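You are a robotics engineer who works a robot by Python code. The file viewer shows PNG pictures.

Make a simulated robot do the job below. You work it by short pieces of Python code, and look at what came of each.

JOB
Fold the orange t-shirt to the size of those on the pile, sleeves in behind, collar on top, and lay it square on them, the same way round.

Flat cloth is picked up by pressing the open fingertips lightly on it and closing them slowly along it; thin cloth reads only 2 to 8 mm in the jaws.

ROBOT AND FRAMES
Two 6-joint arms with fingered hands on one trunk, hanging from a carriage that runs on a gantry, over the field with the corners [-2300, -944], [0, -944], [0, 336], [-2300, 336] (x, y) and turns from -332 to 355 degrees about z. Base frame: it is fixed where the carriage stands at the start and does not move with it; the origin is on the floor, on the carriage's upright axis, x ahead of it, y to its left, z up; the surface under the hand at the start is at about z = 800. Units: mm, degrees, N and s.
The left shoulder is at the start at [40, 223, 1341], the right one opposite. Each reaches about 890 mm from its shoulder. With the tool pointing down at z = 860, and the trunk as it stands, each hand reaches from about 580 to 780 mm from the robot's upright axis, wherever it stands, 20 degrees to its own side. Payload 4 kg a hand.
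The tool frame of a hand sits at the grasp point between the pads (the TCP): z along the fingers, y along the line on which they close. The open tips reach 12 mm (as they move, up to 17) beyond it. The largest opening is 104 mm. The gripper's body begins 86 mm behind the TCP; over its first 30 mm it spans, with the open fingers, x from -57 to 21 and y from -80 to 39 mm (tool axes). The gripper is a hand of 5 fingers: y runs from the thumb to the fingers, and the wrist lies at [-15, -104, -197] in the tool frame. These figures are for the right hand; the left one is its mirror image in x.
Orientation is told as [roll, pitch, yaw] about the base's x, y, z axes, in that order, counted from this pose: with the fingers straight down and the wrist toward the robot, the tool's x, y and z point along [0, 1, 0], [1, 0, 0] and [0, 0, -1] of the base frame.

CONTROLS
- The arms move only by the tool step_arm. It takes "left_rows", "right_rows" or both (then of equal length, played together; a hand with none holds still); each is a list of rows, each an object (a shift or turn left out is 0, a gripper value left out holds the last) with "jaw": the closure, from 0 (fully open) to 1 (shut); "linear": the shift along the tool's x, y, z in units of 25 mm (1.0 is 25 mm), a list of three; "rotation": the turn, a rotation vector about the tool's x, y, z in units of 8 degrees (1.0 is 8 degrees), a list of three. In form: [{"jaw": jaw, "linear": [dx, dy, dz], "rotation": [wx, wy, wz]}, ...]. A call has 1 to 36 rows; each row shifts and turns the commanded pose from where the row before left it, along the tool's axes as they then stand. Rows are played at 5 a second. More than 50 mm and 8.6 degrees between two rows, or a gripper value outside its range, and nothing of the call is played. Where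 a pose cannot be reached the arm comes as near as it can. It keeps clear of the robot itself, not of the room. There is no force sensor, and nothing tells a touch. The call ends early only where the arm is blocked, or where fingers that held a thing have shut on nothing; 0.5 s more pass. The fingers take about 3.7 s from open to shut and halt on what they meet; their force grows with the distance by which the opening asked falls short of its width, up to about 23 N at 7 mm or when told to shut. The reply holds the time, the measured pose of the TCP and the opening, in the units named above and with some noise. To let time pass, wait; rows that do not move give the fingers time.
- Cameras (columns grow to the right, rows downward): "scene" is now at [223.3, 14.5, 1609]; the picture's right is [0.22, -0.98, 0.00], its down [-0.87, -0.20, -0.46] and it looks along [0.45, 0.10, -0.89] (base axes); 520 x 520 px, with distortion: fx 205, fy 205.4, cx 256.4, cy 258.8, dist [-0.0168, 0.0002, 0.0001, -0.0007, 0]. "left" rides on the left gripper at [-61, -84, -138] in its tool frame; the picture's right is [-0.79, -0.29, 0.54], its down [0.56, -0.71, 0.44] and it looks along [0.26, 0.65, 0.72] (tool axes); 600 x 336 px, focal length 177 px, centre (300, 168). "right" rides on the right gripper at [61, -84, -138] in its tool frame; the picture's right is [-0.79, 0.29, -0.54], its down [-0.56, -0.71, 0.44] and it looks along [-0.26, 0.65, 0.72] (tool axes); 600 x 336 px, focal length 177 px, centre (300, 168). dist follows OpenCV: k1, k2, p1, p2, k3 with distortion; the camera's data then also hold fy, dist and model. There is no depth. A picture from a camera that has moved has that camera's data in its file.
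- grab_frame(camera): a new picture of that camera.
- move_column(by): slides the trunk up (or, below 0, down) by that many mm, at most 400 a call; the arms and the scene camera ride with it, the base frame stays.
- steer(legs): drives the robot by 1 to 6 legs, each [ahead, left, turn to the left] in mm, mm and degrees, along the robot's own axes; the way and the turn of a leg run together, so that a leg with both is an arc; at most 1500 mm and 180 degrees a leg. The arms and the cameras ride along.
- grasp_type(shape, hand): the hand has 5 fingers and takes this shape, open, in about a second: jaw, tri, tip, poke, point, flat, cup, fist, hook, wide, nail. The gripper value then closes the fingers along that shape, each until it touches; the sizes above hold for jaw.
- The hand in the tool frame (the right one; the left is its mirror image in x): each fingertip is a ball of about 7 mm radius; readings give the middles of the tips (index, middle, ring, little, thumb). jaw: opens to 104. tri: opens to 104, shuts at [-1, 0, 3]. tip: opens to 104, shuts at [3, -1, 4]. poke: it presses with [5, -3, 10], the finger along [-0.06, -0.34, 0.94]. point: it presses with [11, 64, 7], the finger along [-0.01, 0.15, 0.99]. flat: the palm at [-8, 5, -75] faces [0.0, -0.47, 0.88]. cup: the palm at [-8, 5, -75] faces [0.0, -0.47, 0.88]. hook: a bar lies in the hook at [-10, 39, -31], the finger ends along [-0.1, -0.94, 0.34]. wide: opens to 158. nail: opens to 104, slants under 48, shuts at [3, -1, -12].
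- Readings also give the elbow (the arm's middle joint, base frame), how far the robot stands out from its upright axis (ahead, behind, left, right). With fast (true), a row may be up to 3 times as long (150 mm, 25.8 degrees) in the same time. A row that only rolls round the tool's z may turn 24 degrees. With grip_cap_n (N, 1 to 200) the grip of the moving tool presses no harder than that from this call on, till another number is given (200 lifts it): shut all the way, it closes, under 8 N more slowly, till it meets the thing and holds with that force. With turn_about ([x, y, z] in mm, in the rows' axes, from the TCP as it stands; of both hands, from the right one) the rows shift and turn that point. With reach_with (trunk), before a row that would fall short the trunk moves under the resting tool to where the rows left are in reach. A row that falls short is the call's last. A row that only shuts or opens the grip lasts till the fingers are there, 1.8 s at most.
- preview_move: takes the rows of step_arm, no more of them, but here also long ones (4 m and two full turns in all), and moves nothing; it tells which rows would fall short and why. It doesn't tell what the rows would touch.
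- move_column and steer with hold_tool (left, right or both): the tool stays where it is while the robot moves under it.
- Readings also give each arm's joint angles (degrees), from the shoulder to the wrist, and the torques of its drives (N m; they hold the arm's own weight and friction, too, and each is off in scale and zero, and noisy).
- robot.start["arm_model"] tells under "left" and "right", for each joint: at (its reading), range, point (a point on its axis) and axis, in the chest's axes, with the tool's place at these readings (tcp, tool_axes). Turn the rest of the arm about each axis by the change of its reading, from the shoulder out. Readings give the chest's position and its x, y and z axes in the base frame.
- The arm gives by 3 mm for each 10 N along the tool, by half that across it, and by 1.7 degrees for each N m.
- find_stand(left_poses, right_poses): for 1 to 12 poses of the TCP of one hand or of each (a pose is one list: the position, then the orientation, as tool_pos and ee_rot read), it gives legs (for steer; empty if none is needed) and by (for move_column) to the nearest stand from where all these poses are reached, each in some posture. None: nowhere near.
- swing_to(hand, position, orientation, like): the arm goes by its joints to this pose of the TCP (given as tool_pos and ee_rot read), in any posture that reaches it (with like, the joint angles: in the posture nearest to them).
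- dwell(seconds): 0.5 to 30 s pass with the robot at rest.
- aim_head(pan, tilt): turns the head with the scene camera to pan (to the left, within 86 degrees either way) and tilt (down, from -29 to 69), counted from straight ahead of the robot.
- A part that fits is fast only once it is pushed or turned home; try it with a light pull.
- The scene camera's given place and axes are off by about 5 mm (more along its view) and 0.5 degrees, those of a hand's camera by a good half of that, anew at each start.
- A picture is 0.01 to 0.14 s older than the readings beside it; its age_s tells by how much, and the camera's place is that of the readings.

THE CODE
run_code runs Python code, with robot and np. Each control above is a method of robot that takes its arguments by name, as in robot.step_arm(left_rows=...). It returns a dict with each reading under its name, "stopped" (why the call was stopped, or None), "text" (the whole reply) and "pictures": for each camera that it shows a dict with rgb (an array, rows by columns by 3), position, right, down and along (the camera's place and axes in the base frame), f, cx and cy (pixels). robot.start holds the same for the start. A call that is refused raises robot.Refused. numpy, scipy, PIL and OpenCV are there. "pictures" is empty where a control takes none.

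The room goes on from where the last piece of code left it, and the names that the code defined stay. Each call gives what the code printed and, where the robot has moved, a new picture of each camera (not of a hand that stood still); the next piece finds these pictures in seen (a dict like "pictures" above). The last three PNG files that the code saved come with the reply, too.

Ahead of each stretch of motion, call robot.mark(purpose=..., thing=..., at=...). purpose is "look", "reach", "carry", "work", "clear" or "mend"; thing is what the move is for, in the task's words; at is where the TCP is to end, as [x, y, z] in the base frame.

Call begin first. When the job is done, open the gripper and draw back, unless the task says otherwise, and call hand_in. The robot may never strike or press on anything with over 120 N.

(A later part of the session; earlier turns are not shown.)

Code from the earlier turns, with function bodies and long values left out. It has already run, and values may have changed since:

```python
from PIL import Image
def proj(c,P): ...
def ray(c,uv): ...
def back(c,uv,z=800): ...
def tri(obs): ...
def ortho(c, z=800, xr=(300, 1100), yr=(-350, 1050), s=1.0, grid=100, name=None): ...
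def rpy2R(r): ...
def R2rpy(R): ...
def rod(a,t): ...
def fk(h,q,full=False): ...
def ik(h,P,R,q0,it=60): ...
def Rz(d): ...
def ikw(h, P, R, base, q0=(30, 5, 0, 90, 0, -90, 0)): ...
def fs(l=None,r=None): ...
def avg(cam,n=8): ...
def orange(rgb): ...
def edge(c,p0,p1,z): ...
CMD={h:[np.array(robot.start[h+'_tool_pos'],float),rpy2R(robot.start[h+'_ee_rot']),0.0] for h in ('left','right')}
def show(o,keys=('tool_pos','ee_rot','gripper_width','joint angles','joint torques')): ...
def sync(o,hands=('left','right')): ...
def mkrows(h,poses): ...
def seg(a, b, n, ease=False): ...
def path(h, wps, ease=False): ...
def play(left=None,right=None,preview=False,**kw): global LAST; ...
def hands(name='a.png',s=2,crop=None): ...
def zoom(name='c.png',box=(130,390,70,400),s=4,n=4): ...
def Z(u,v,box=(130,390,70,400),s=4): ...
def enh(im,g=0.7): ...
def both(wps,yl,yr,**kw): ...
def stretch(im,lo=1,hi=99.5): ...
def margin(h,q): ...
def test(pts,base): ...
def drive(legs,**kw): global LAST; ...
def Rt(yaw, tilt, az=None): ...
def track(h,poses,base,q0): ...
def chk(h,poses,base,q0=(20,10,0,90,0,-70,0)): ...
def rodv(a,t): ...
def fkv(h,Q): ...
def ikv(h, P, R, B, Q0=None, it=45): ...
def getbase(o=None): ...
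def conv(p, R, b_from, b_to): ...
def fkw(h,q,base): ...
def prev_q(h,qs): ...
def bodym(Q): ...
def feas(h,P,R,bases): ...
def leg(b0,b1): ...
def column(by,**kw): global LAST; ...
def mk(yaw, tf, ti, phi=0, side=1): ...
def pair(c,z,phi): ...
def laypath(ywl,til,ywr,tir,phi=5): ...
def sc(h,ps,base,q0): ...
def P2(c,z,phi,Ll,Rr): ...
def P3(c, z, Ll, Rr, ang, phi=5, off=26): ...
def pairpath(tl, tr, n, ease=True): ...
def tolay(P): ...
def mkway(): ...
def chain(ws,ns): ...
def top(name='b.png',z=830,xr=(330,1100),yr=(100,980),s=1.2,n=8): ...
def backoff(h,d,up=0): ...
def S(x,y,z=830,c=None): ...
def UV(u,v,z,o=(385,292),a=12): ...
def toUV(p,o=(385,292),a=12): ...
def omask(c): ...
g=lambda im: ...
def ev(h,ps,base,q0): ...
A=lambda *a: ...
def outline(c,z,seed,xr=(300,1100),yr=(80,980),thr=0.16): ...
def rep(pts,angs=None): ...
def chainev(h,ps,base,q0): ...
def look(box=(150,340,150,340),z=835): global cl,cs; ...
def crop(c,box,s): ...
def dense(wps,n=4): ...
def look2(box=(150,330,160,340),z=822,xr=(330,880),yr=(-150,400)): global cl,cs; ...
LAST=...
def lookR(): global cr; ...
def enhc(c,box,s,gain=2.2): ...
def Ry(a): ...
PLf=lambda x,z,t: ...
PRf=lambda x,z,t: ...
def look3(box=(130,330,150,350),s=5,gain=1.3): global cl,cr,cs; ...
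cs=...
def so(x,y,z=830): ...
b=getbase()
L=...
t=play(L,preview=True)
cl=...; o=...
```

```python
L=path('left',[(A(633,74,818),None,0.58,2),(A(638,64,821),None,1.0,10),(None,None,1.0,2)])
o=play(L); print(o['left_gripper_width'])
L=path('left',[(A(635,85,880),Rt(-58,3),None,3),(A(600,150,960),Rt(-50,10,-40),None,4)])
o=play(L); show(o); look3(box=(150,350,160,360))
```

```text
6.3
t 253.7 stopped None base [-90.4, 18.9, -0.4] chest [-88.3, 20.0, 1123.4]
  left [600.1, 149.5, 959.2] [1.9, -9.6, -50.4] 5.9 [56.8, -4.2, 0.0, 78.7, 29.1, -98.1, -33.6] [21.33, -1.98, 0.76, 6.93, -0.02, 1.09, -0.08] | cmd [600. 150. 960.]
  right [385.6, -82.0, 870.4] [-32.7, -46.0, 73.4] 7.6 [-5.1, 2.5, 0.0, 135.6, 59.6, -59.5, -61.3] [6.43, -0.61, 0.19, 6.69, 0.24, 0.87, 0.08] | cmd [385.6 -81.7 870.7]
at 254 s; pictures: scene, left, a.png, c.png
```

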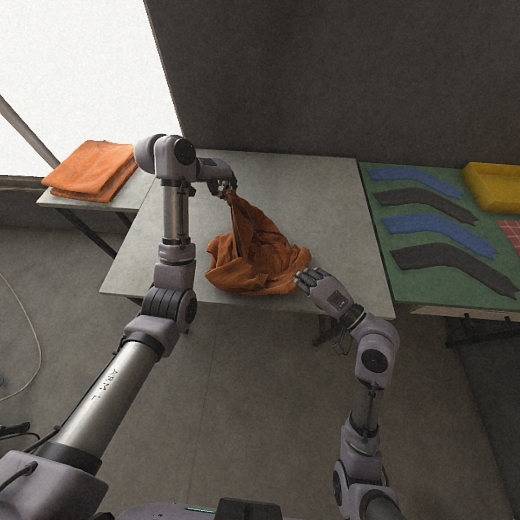

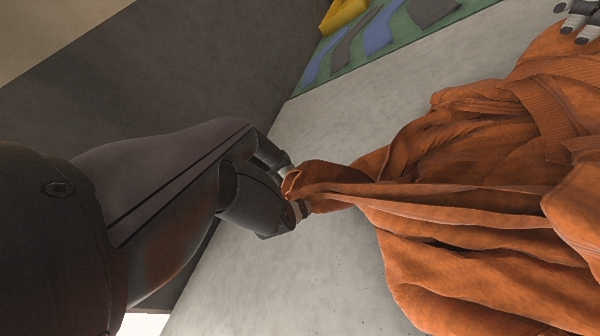

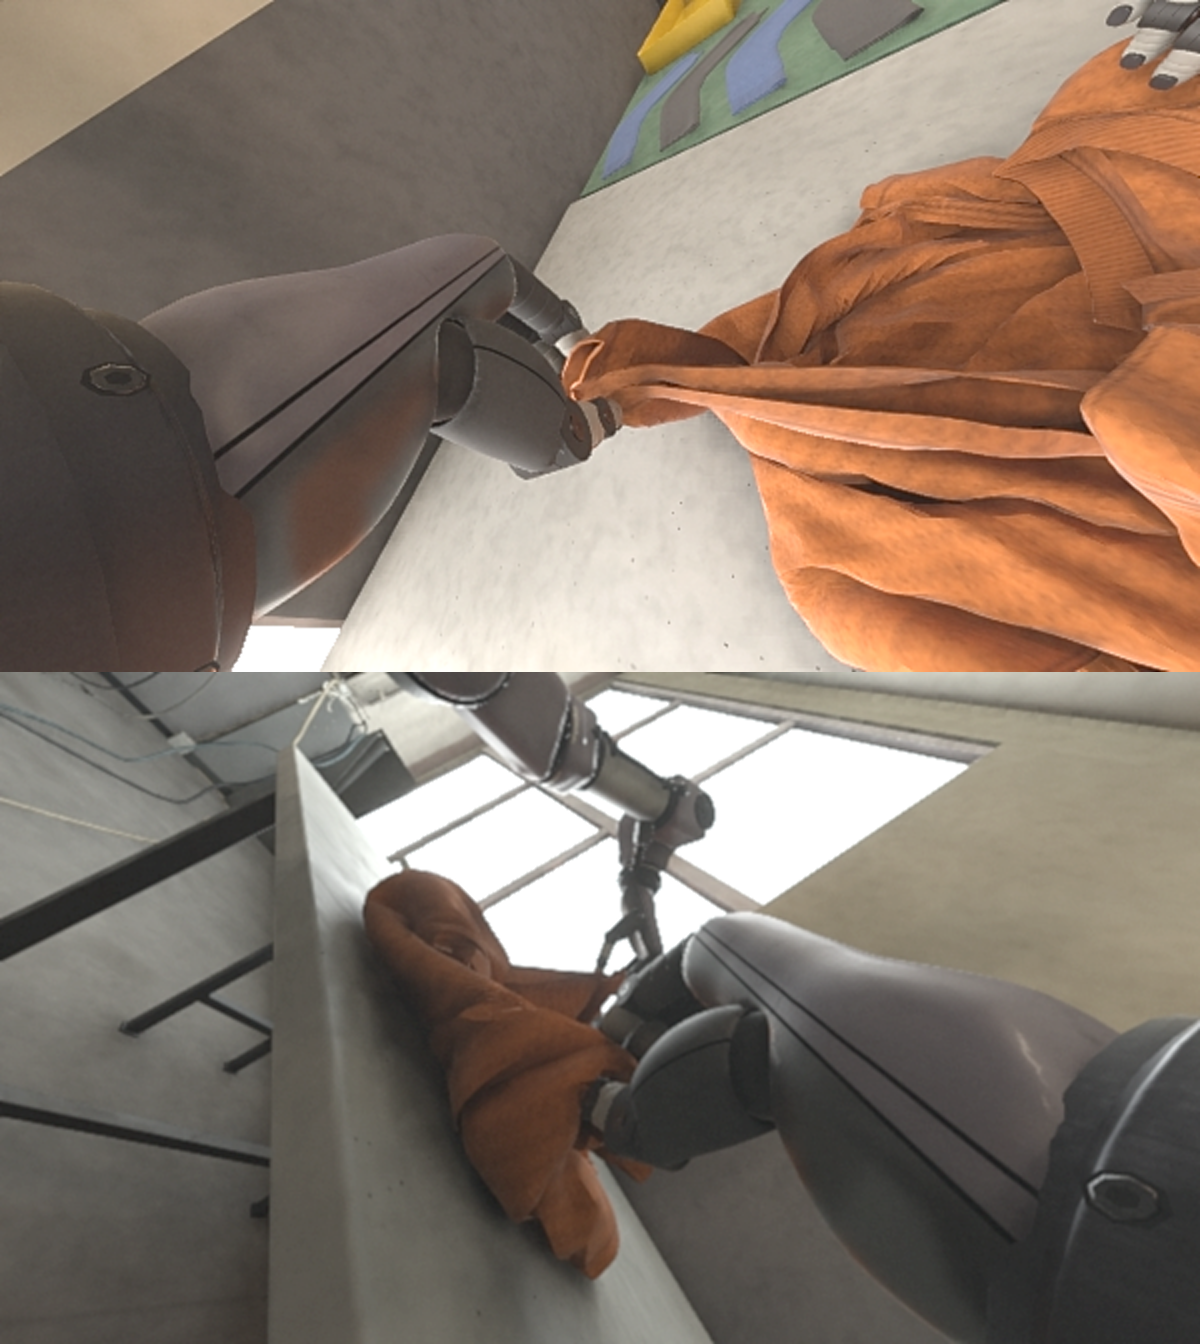

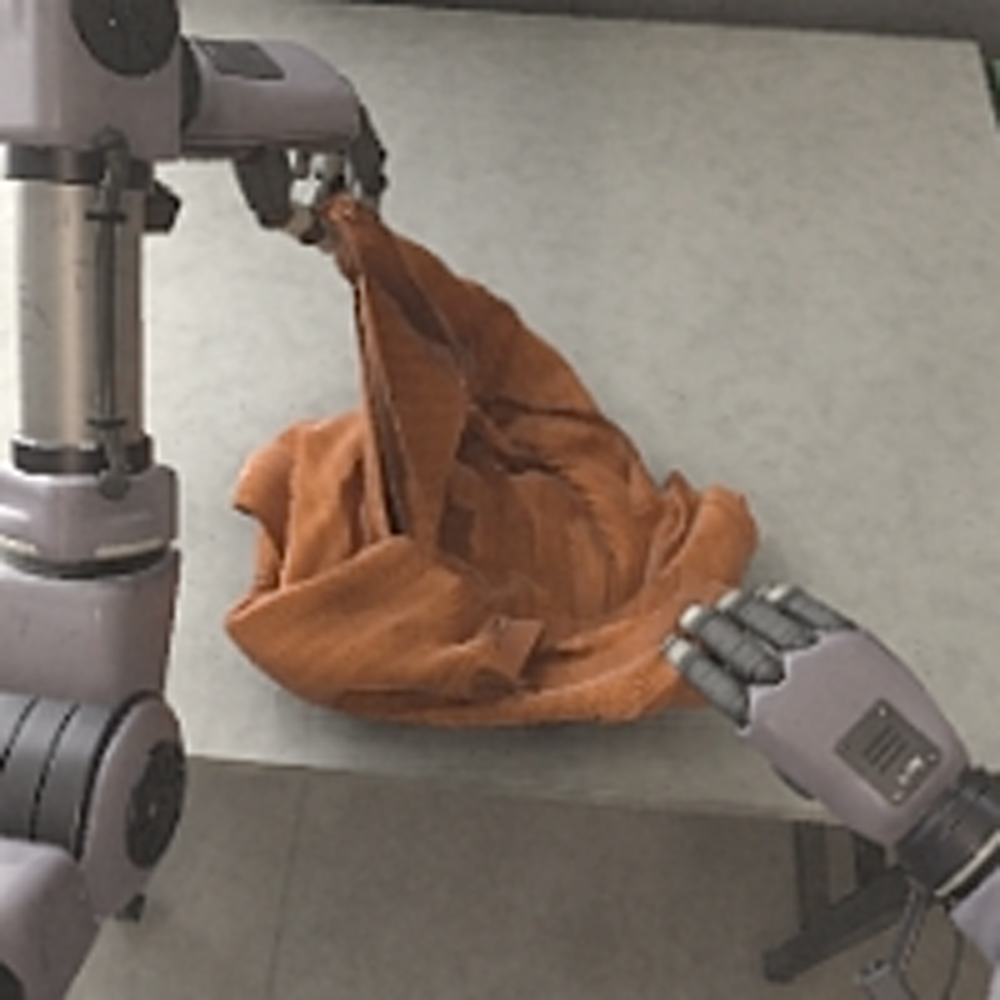

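```python
robot.mark(purpose='mend',thing='orange t-shirt, spread it out',at=[600,350,1350])
L=path('left',[(A(590,330,1000),Rt(-55,20,-40),None,9)])
R=path('right',[(A(430,-130,930),Rt(52,45,30),None,3),(A(570,-240,1000),Rt(52,22,40),None,6)])
t=play(L,R,preview=True); print(t[:200])
if 'fall short' not in t:
    o=play(L,R); o=column(350); show(o); look3(box=(110,350,120,400),s=4)
```

```text
every row is in reach
left fingertips at the last pose, as now bent (base frame): [[592.0, 317.0, 998.0], [605.0, 326.0, 1000.0], [614.0, 341.0, 1003.0], [626.0, 352.0, 1016.0], [588.0, 333.0, 997.0]]
t 260.8 stopped None base [-90.4, 18.9, -0.4] chest [-88.5, 20.1, 1473.0]
  left [590.5, 329.6, 1348.1] [5.1, -19.3, -55.8] 5.3 [57.7, 23.6, 0.0, 77.3, 62.9, -94.9, -42.1] [21.1, 4.62, 0.87, 6.77, 0.0, 1.01, -0.08] | cmd [ 590.5  329.6 1348.1]
  right [569.7, -239.3, 1348.8] [-4.8, -21.3, 53.1] 5.3 [51.5, 18.8, 0.0, 90.7, 58.9, -93.8, -32.8] [19.25, 4.58, 0.25, 5.61, -0.22, 0.81, 0.07] | cmd [ 569.7 -239.3 1348.8]
at 261 s; pictures: scene, right, left, a.png, c.png
```

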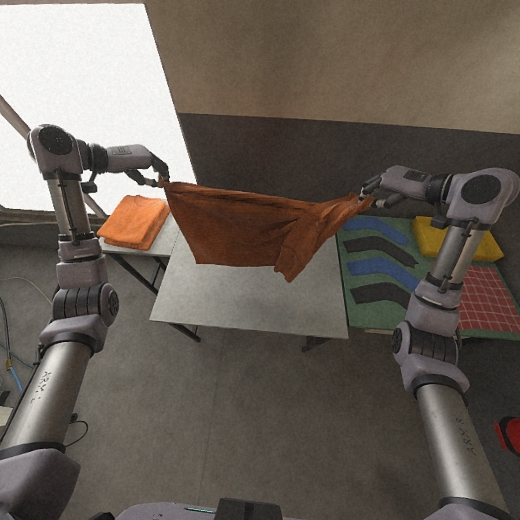

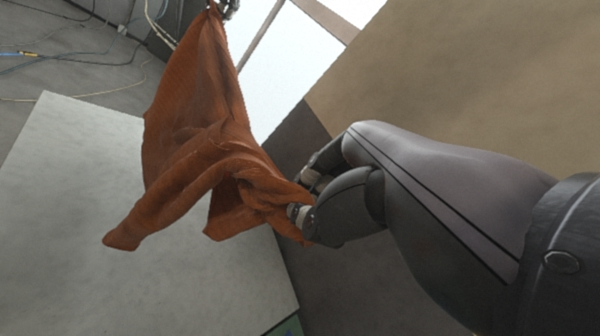

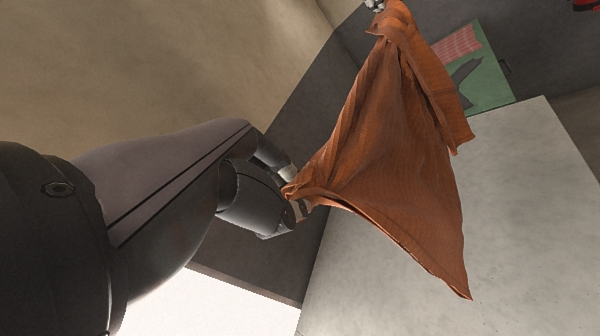

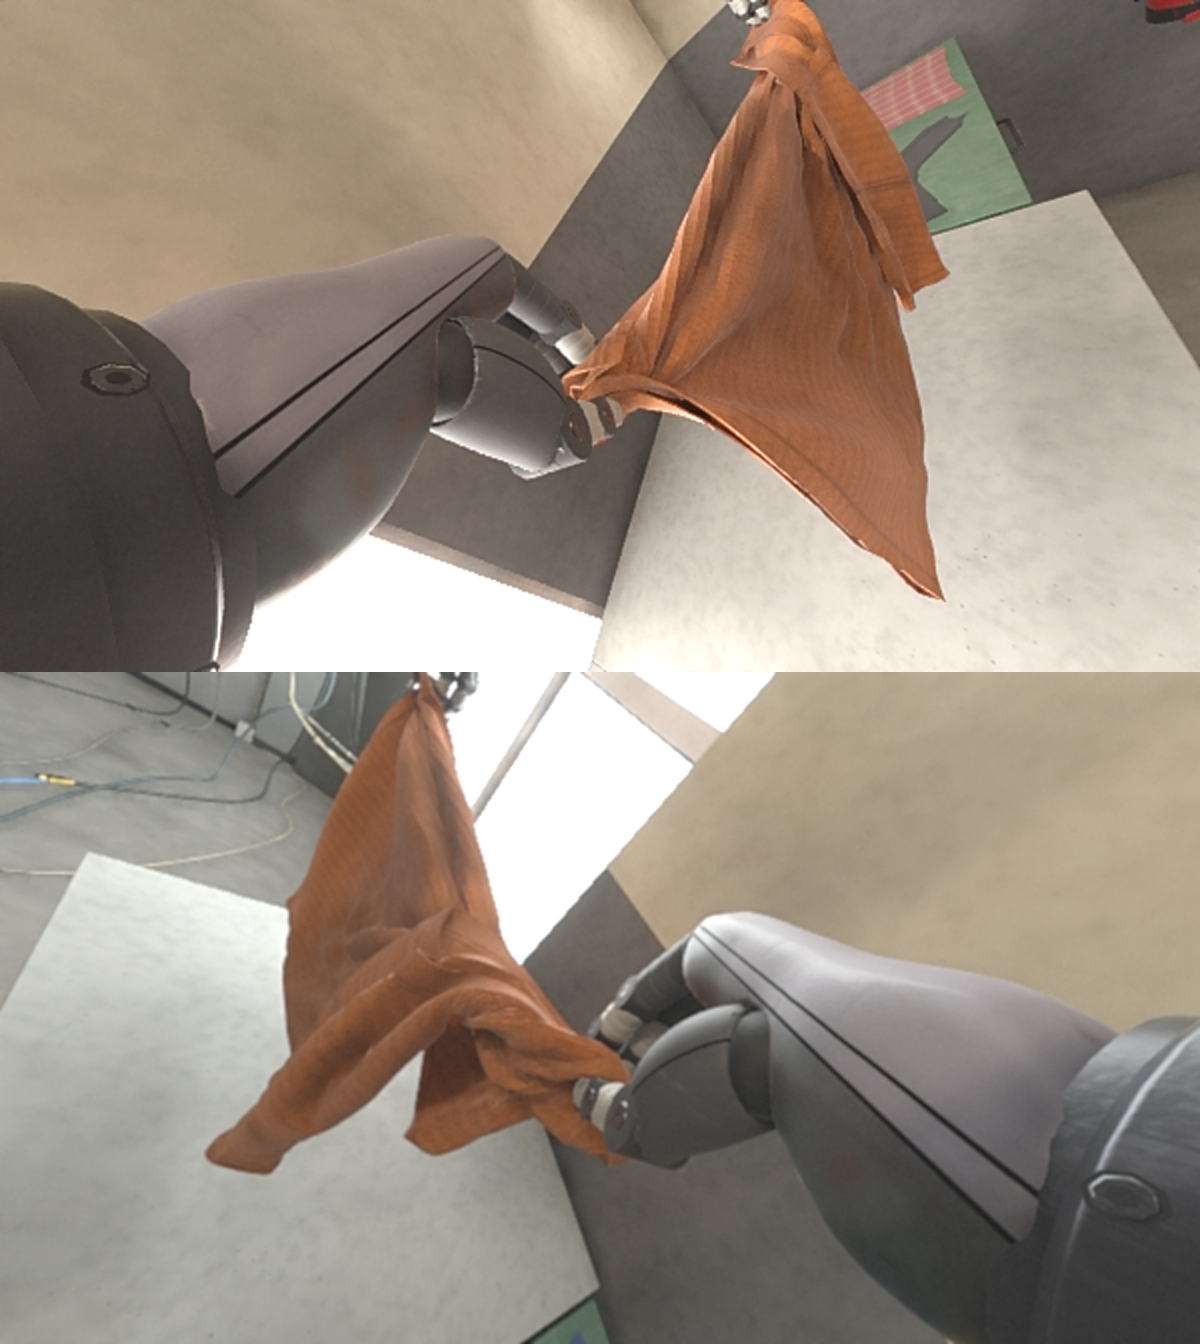

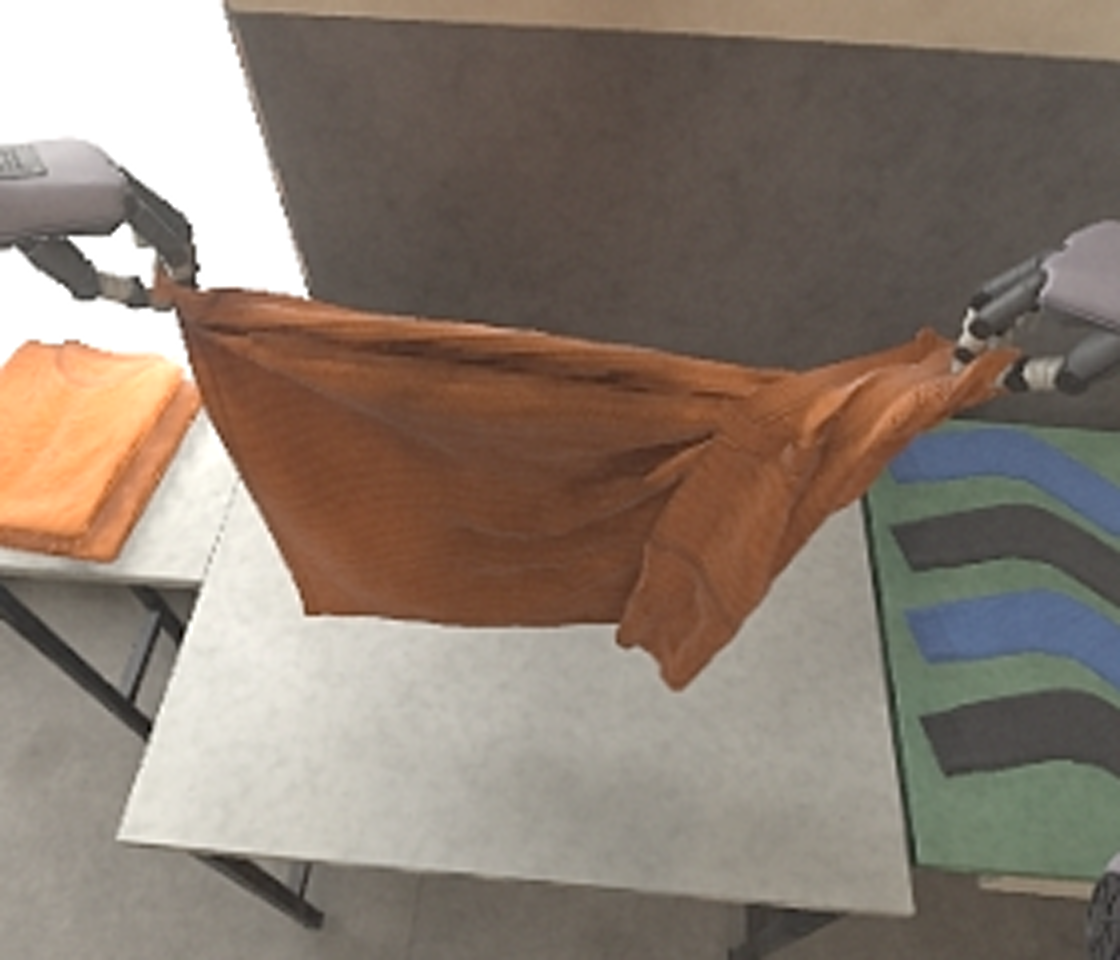

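```python
L=path('left',[(A(590,355,1348),None,None,4)])
R=path('right',[(A(585,-270,1349),None,None,4)])
o=play(L,R); show(o); look3(box=(150,310,140,400),s=5.5)
```

```text
t 262.9 stopped None base [-90.4, 18.9, -0.4] chest [-88.5, 20.1, 1473.0]
  left [590.1, 352.7, 1349.0] [4.9, -19.5, -55.8] 4.3 [58.9, 26.0, 0.0, 74.0, 65.2, -94.9, -44.4] [20.21, 8.01, 0.61, 6.54, -0.95, 0.97, -0.24] | cmd [ 590.  355. 1348.]
  right [585.6, -268.8, 1349.5] [-4.7, -21.5, 53.1] 5.3 [54.7, 21.3, 0.0, 83.1, 61.3, -92.6, -37.2] [19.43, 7.68, 0.26, 5.01, -1.3, 0.78, -0.18] | cmd [ 585. -270. 1349.]
at 263 s; pictures: scene, right, left, a.png, c.png
```

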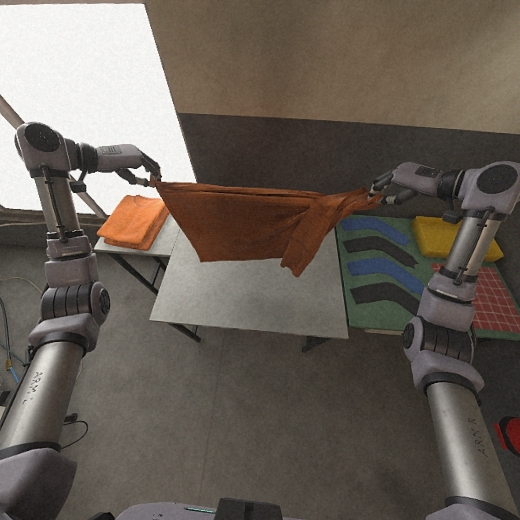

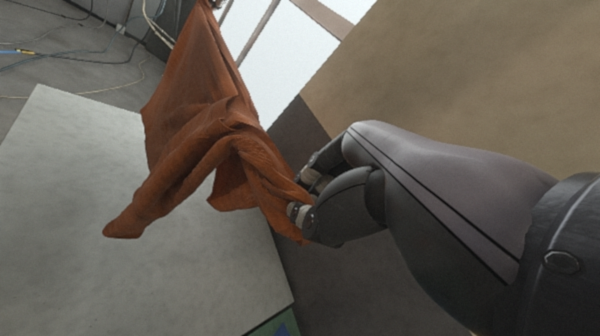

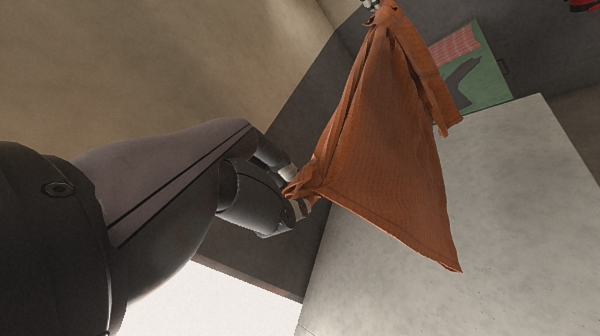

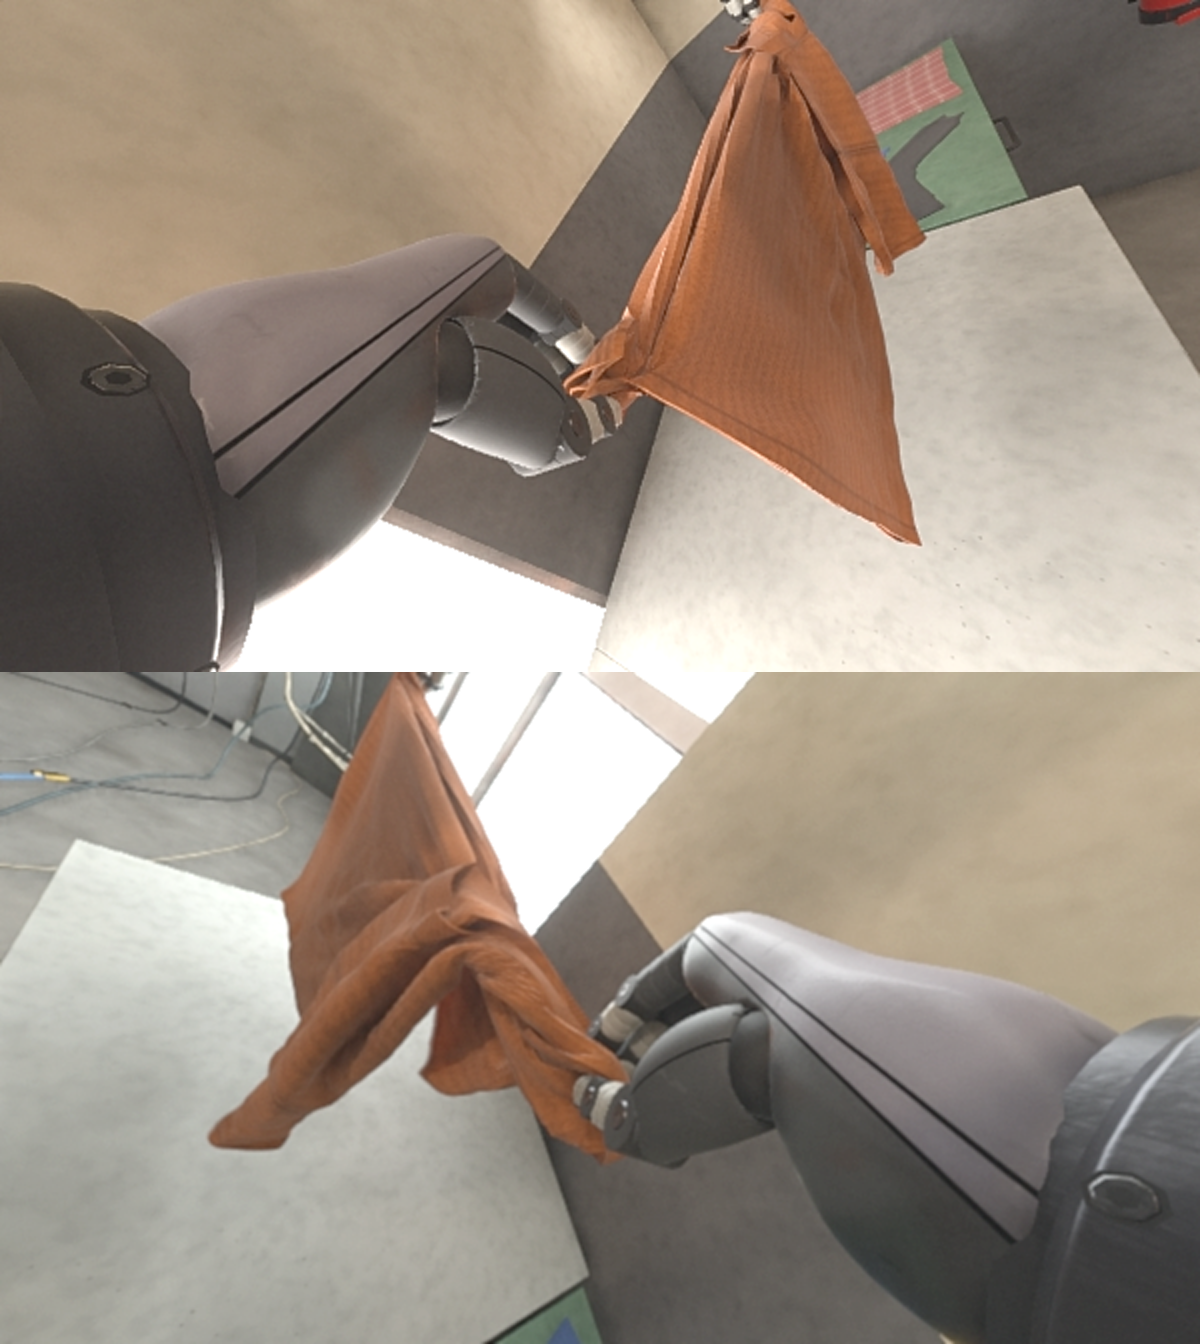

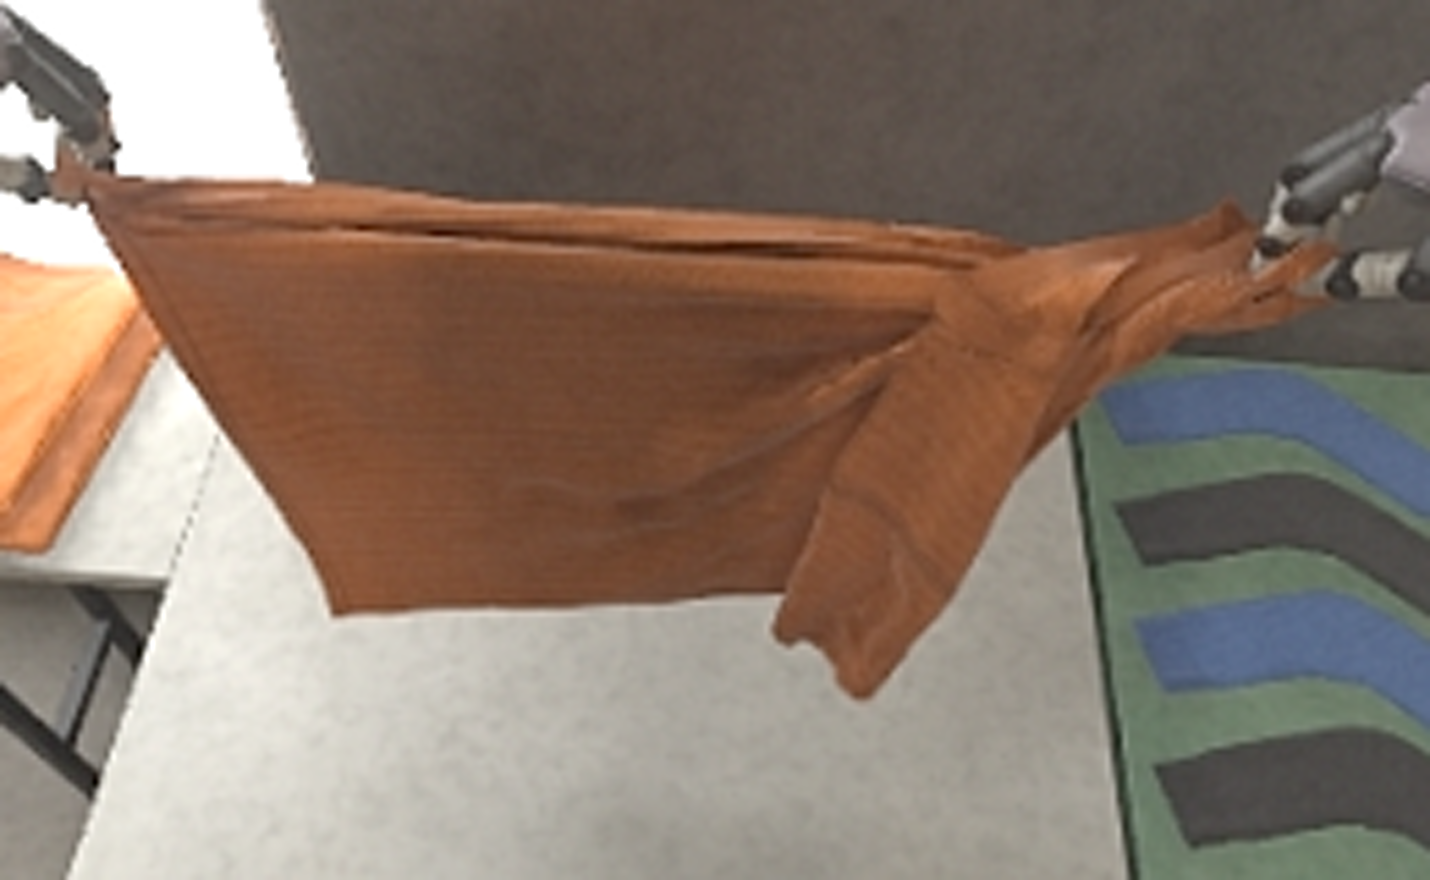

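```python
robot.mark(purpose='mend',thing='orange t-shirt, spread it out',at=[770,400,835])
RLs,RRs=CMD['left'][1].copy(),CMD['right'][1].copy()
L=path('left',[(A(480,345,1335),None,None,4)]); R=path('right',[(A(480,-260,1335),None,None,4)])
t=play(L,R,preview=True); print(t[:200])
b=getbase()
for cz in (1310,1200):
  for bx in (-88,-20):
    print(cz,bx,chainev('left',[(A(x+bx+88,345,z),RLs) for x,z in ((480,1170),(580,1110),(640,1030),(680,930),(700,835))],(bx,20,0,cz),LAST['left_joint angles'])[0].round(0),
      chainev('right',[(A(x+bx+88,-260,z),RRs) for x,z in ((480,1170),(580,1110),(640,1030),(680,930),(700,835))],(bx,20,0,cz),LAST['right_joint angles'])[0].round(0))
```

```text
every row is in reach
left fingertips at the last pose, as now bent (base frame): [[482.0, 331.0, 1335.0], [495.0, 342.0, 1337.0], [503.0, 357.0, 1339.0], [515.0, 369.0, 1353.0], [478.0, 347.0, 1334.0
1310 -88 [ 27.  26.  36. -51. -95.] [ 28.  29.  38. -29. -75.]
1310 -20 [ 27.  26.  36. -51. -95.] [ 28.  29.  38. -29. -75.]
1200 -88 [ 15.  17.  27. -26. -63.] [ 16.  19.  29.  23. -42.]
1200 -20 [ 15.  17.  27. -26. -63.] [ 16.  19.  29.  23. -42.]
at 263 s; pictures: scene
```

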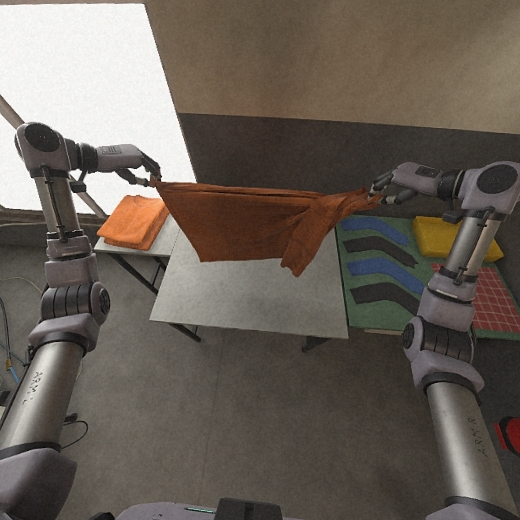

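```python
def pose2(x,z,yc,half,yaw,tilt,az): return ((A(x,yc+half,z),Rt(-yaw,tilt,-az)),(A(x,yc-half,z),Rt(yaw,tilt,az)))
W=[pose2(548,1170,102,300,45,25,25),pose2(640,1090,102,300,35,30,15),pose2(715,985,102,300,25,35,8),pose2(755,900,102,300,20,35,5),pose2(770,838,102,300,18,35,5)]
for cz in (1310,1270,1230):
    print(cz,chainev('left',[w[0] for w in W],(-20,80,0,cz),LAST['left_joint angles'])[0].round(0),chainev('right',[w[1] for w in W],(-20,80,0,cz),LAST['right_joint angles'])[0].round(0))
```

```text
1310 [ 28.  41.  31.  31. -28.] [ 24.  33.  25.  25. -18.]
1270 [28. 42. 32. 30. 25.] [24. 35. 26. 25. 27.]
1230 [29. 39. 34. 30. 31.] [23. 36. 27. 25. 25.]
at 263 s; pictures: none, as the robot has not moved
```

```python
L,R=chain([pose2(440,1345,45,303,48,25,28)],[5])
t=play(L,R,preview=True); print(t[:200])
if 'fall short' not in t:
    o=play(L,R); o=column(-165); show(o)
    L,R=chain([pose2(520,1135,45,303,42,28,20),pose2(620,1040,45,303,30,33,10),pose2(680,940,45,303,22,35,6),pose2(695,865,45,303,18,35,5)],[3,3,3,2])
    t=play(L,R,preview=True); print(t[:200])
    if 'fall short' not in t:
        o=play(L,R); show(o)
    look3(box=(170,350,120,400),s=5)
```

```text
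every row is in reach
left fingertips at the last pose, as now bent (base frame): [[443.0, 334.0, 1346.0], [455.0, 347.0, 1348.0], [461.0, 363.0, 1351.0], [470.0, 376.0, 1365.0], [438.0, 350.0, 1344.0
t 268.2 stopped None base [-90.4, 18.9, -0.4] chest [-88.5, 20.1, 1308.5]
  left [440.3, 348.2, 1181.2] [9.0, -23.4, -50.2] 4.3 [21.2, 61.4, 0.0, 121.8, 85.1, -62.3, -17.2] [11.88, 11.74, 0.66, 1.84, -1.14, 1.22, -0.2] | cmd [ 440.3  348.2 1181.2]
  right [440.0, -257.7, 1181.7] [-9.2, -23.6, 49.7] 5.3 [26.8, 43.6, 0.0, 126.6, 71.1, -77.1, -12.1] [11.58, 9.15, 0.2, 2.13, -1.28, 0.92, -0.07] | cmd [ 440.  -257.7 1181.7]
every row is in reach
left fingertips at the last pose, as now bent (base frame): [[705.0, 339.0, 868.0], [709.0, 356.0, 870.0], [705.0, 373.0, 871.0], [705.0, 391.0, 884.0], [694.0, 351.0, 863.0]]
ri
t 271.1 stopped None base [-90.4, 18.9, -0.4] chest [-89.0, 20.2, 1308.4]
  left [695.1, 348.7, 864.9] [9.1, -34.1, -20.6] 4.0 [51.1, 13.4, 0.0, 25.9, 80.6, -24.8, -86.7] [21.55, 4.08, 0.77, 8.26, 0.11, 1.01, -0.22] | cmd [695. 348. 865.]
  right [693.6, -257.2, 862.6] [-9.3, -33.7, 21.0] 4.6 [45.4, 6.7, 0.0, 37.1, 61.1, -21.7, -68.8] [20.32, 4.32, 0.2, 7.7, -0.53, 0.99, 0.06] | cmd [ 695. -258.  865.]
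at 271 s; pictures: scene, right, left, a.png, c.png
```

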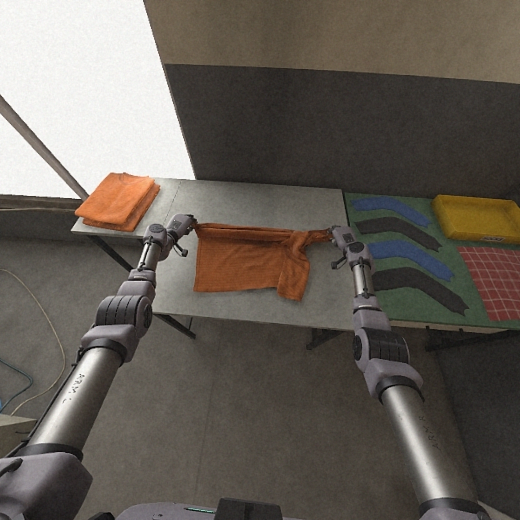

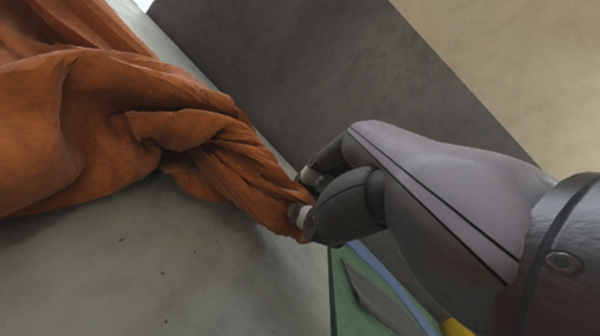

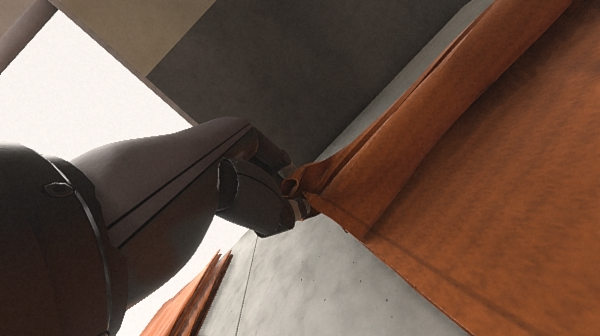

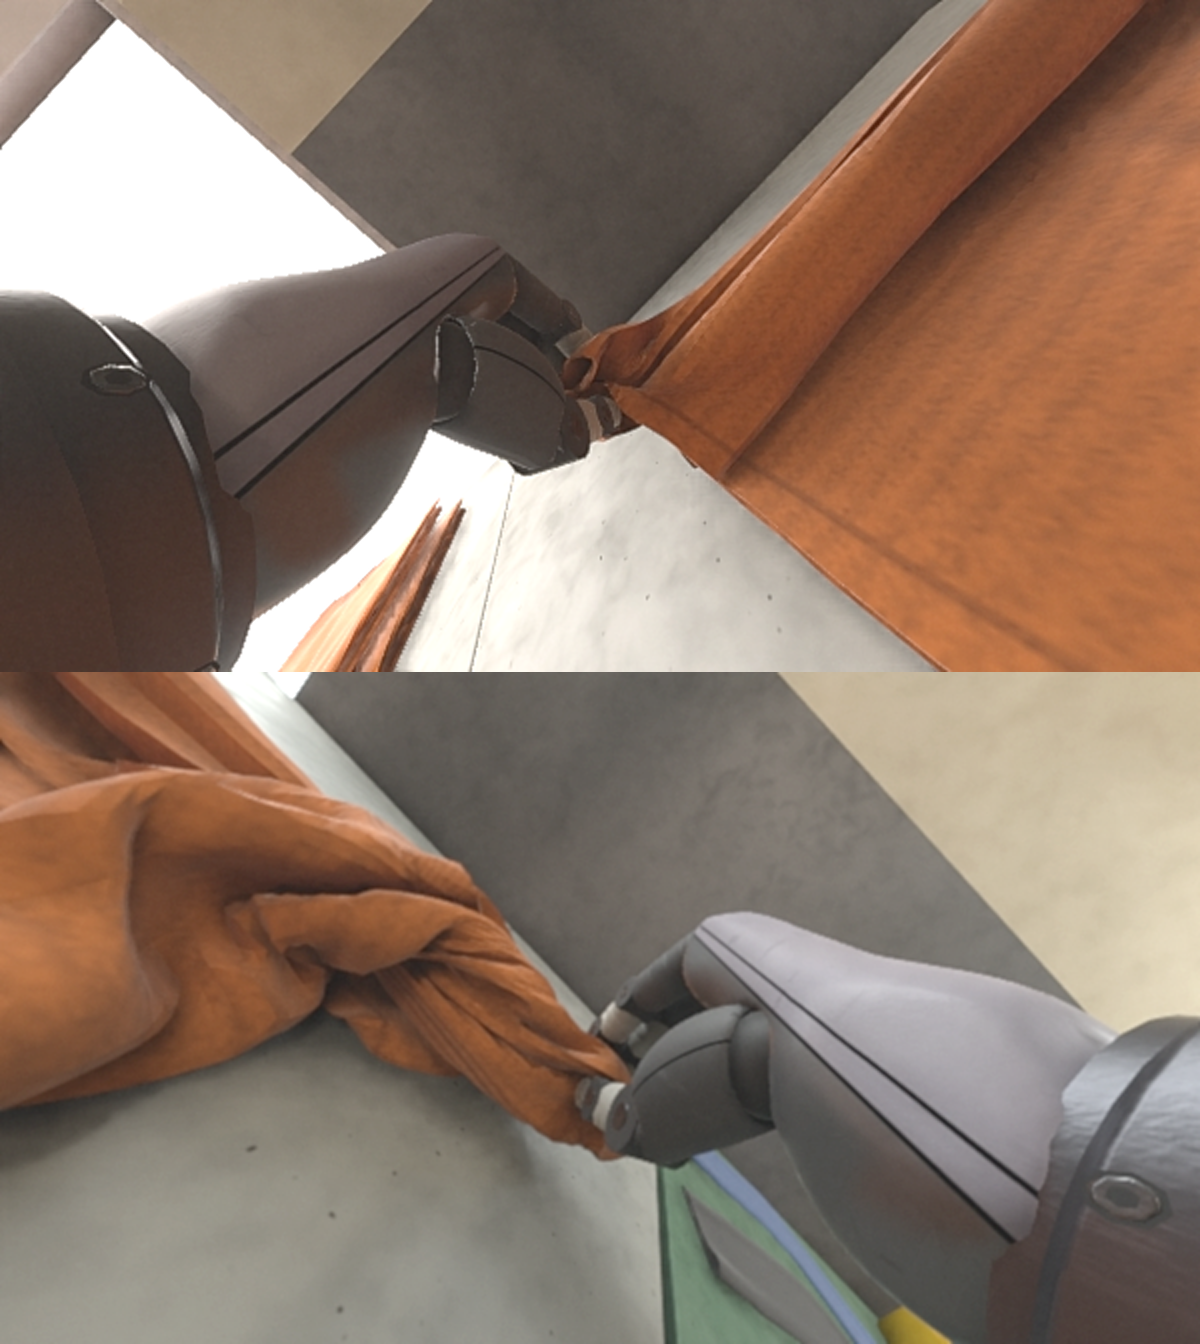

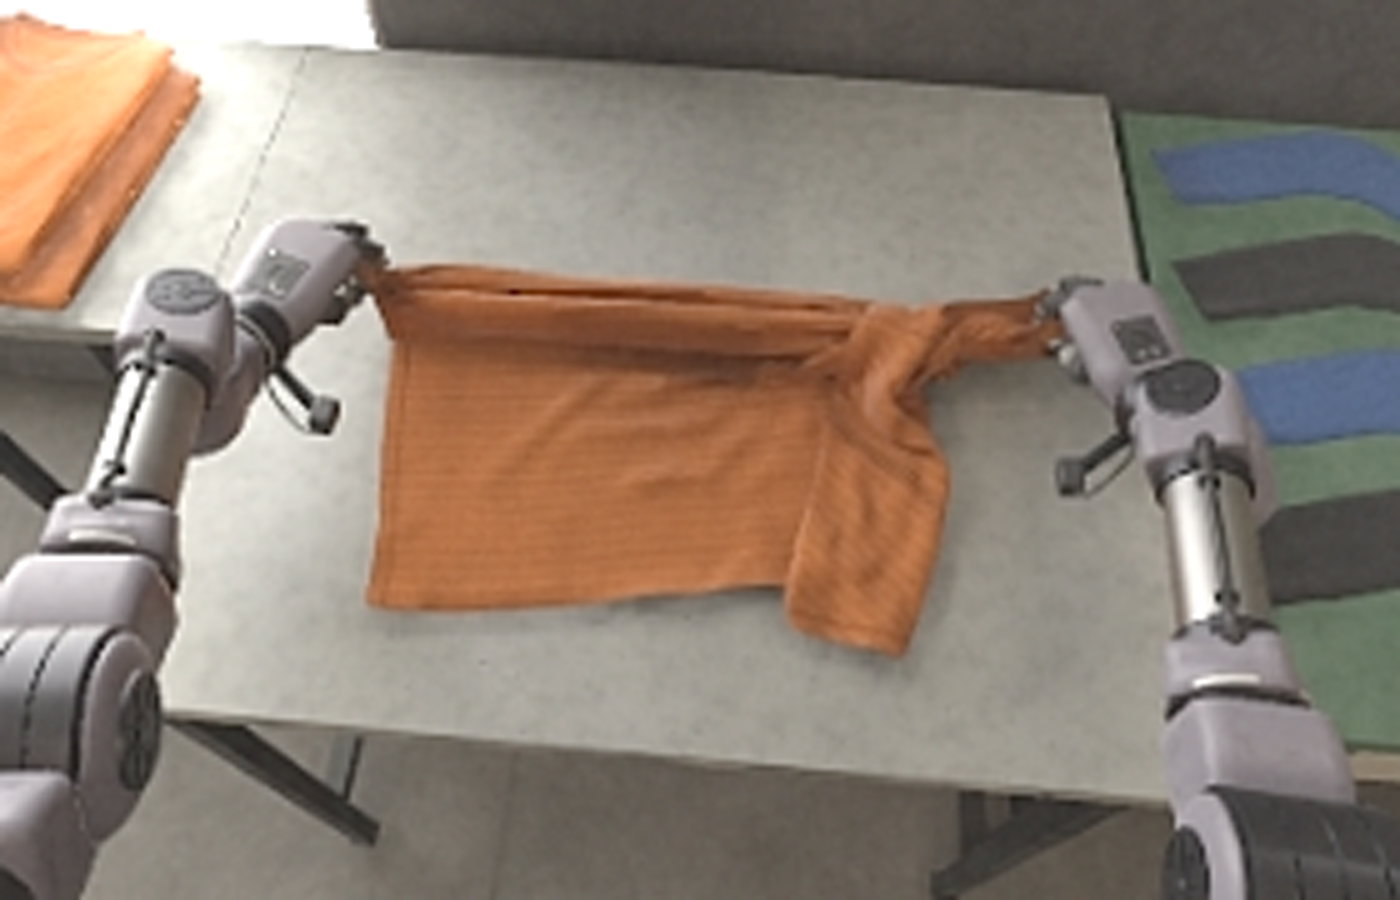

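```python
cs=avg('scene',10); ortho(cs,z=812,xr=(300,800),yr=(-330,420),s=1.8,grid=50,name='b.png')
robot.mark(purpose='mend',thing='orange t-shirt, near hem corner and shoulder',at=[445,315,813])
pl,pr=CMD['left'][0],CMD['right'][0]
L=path('left',[(pl+A(0,-6,-8),None,0.6,5),(pl+A(-35,10,35),None,0.55,2),(A(560,345,925),Rt(-35,15,-20),0.5,4),(A(455,325,895),Rt(-45,0),0.5,4)])
R=path('right',[(pr+A(0,6,-8),None,0.55,5),(pr+A(-35,-10,40),None,0.5,2),(A(620,-200,950),Rt(40,18,30),0.45,4),(A(585,-120,935),Rt(60,8,60),0.45,4)])
t=play(L,R,preview=True); print(t[:200])
if 'fall short' not in t:
    o=play(L,R); show(o); look3(box=(170,350,120,400),s=5)
```

```text
every row is in reach
left fingertips at the last pose, as now bent (base frame): [[459.0, 312.0, 890.0], [471.0, 324.0, 890.0], [477.0, 341.0, 895.0], [491.0, 352.0, 907.0], [453.0, 327.0, 893.0]]
ri
t 275.3 stopped None base [-90.4, 18.9, -0.4] chest [-88.5, 20.1, 1308.8]
  left [456.0, 325.2, 894.4] [0.5, 0.1, -44.6] 50.8 [18.5, 19.2, 0.0, 96.7, 43.4, -85.8, -37.6] [14.79, 4.53, 0.93, 7.09, -0.16, 0.75, -0.05] | cmd [455. 325. 895.]
  right [583.9, -120.8, 933.4] [-0.2, -7.8, 60.0] 55.4 [45.2, -1.7, 0.0, 62.2, 36.4, -82.4, -56.2] [19.4, -0.27, 0.16, 6.96, 0.09, 0.46, 0.08] | cmd [ 585. -120.  935.]
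at 275 s; pictures: scene, right, left, b.png, a.png, c.png
```

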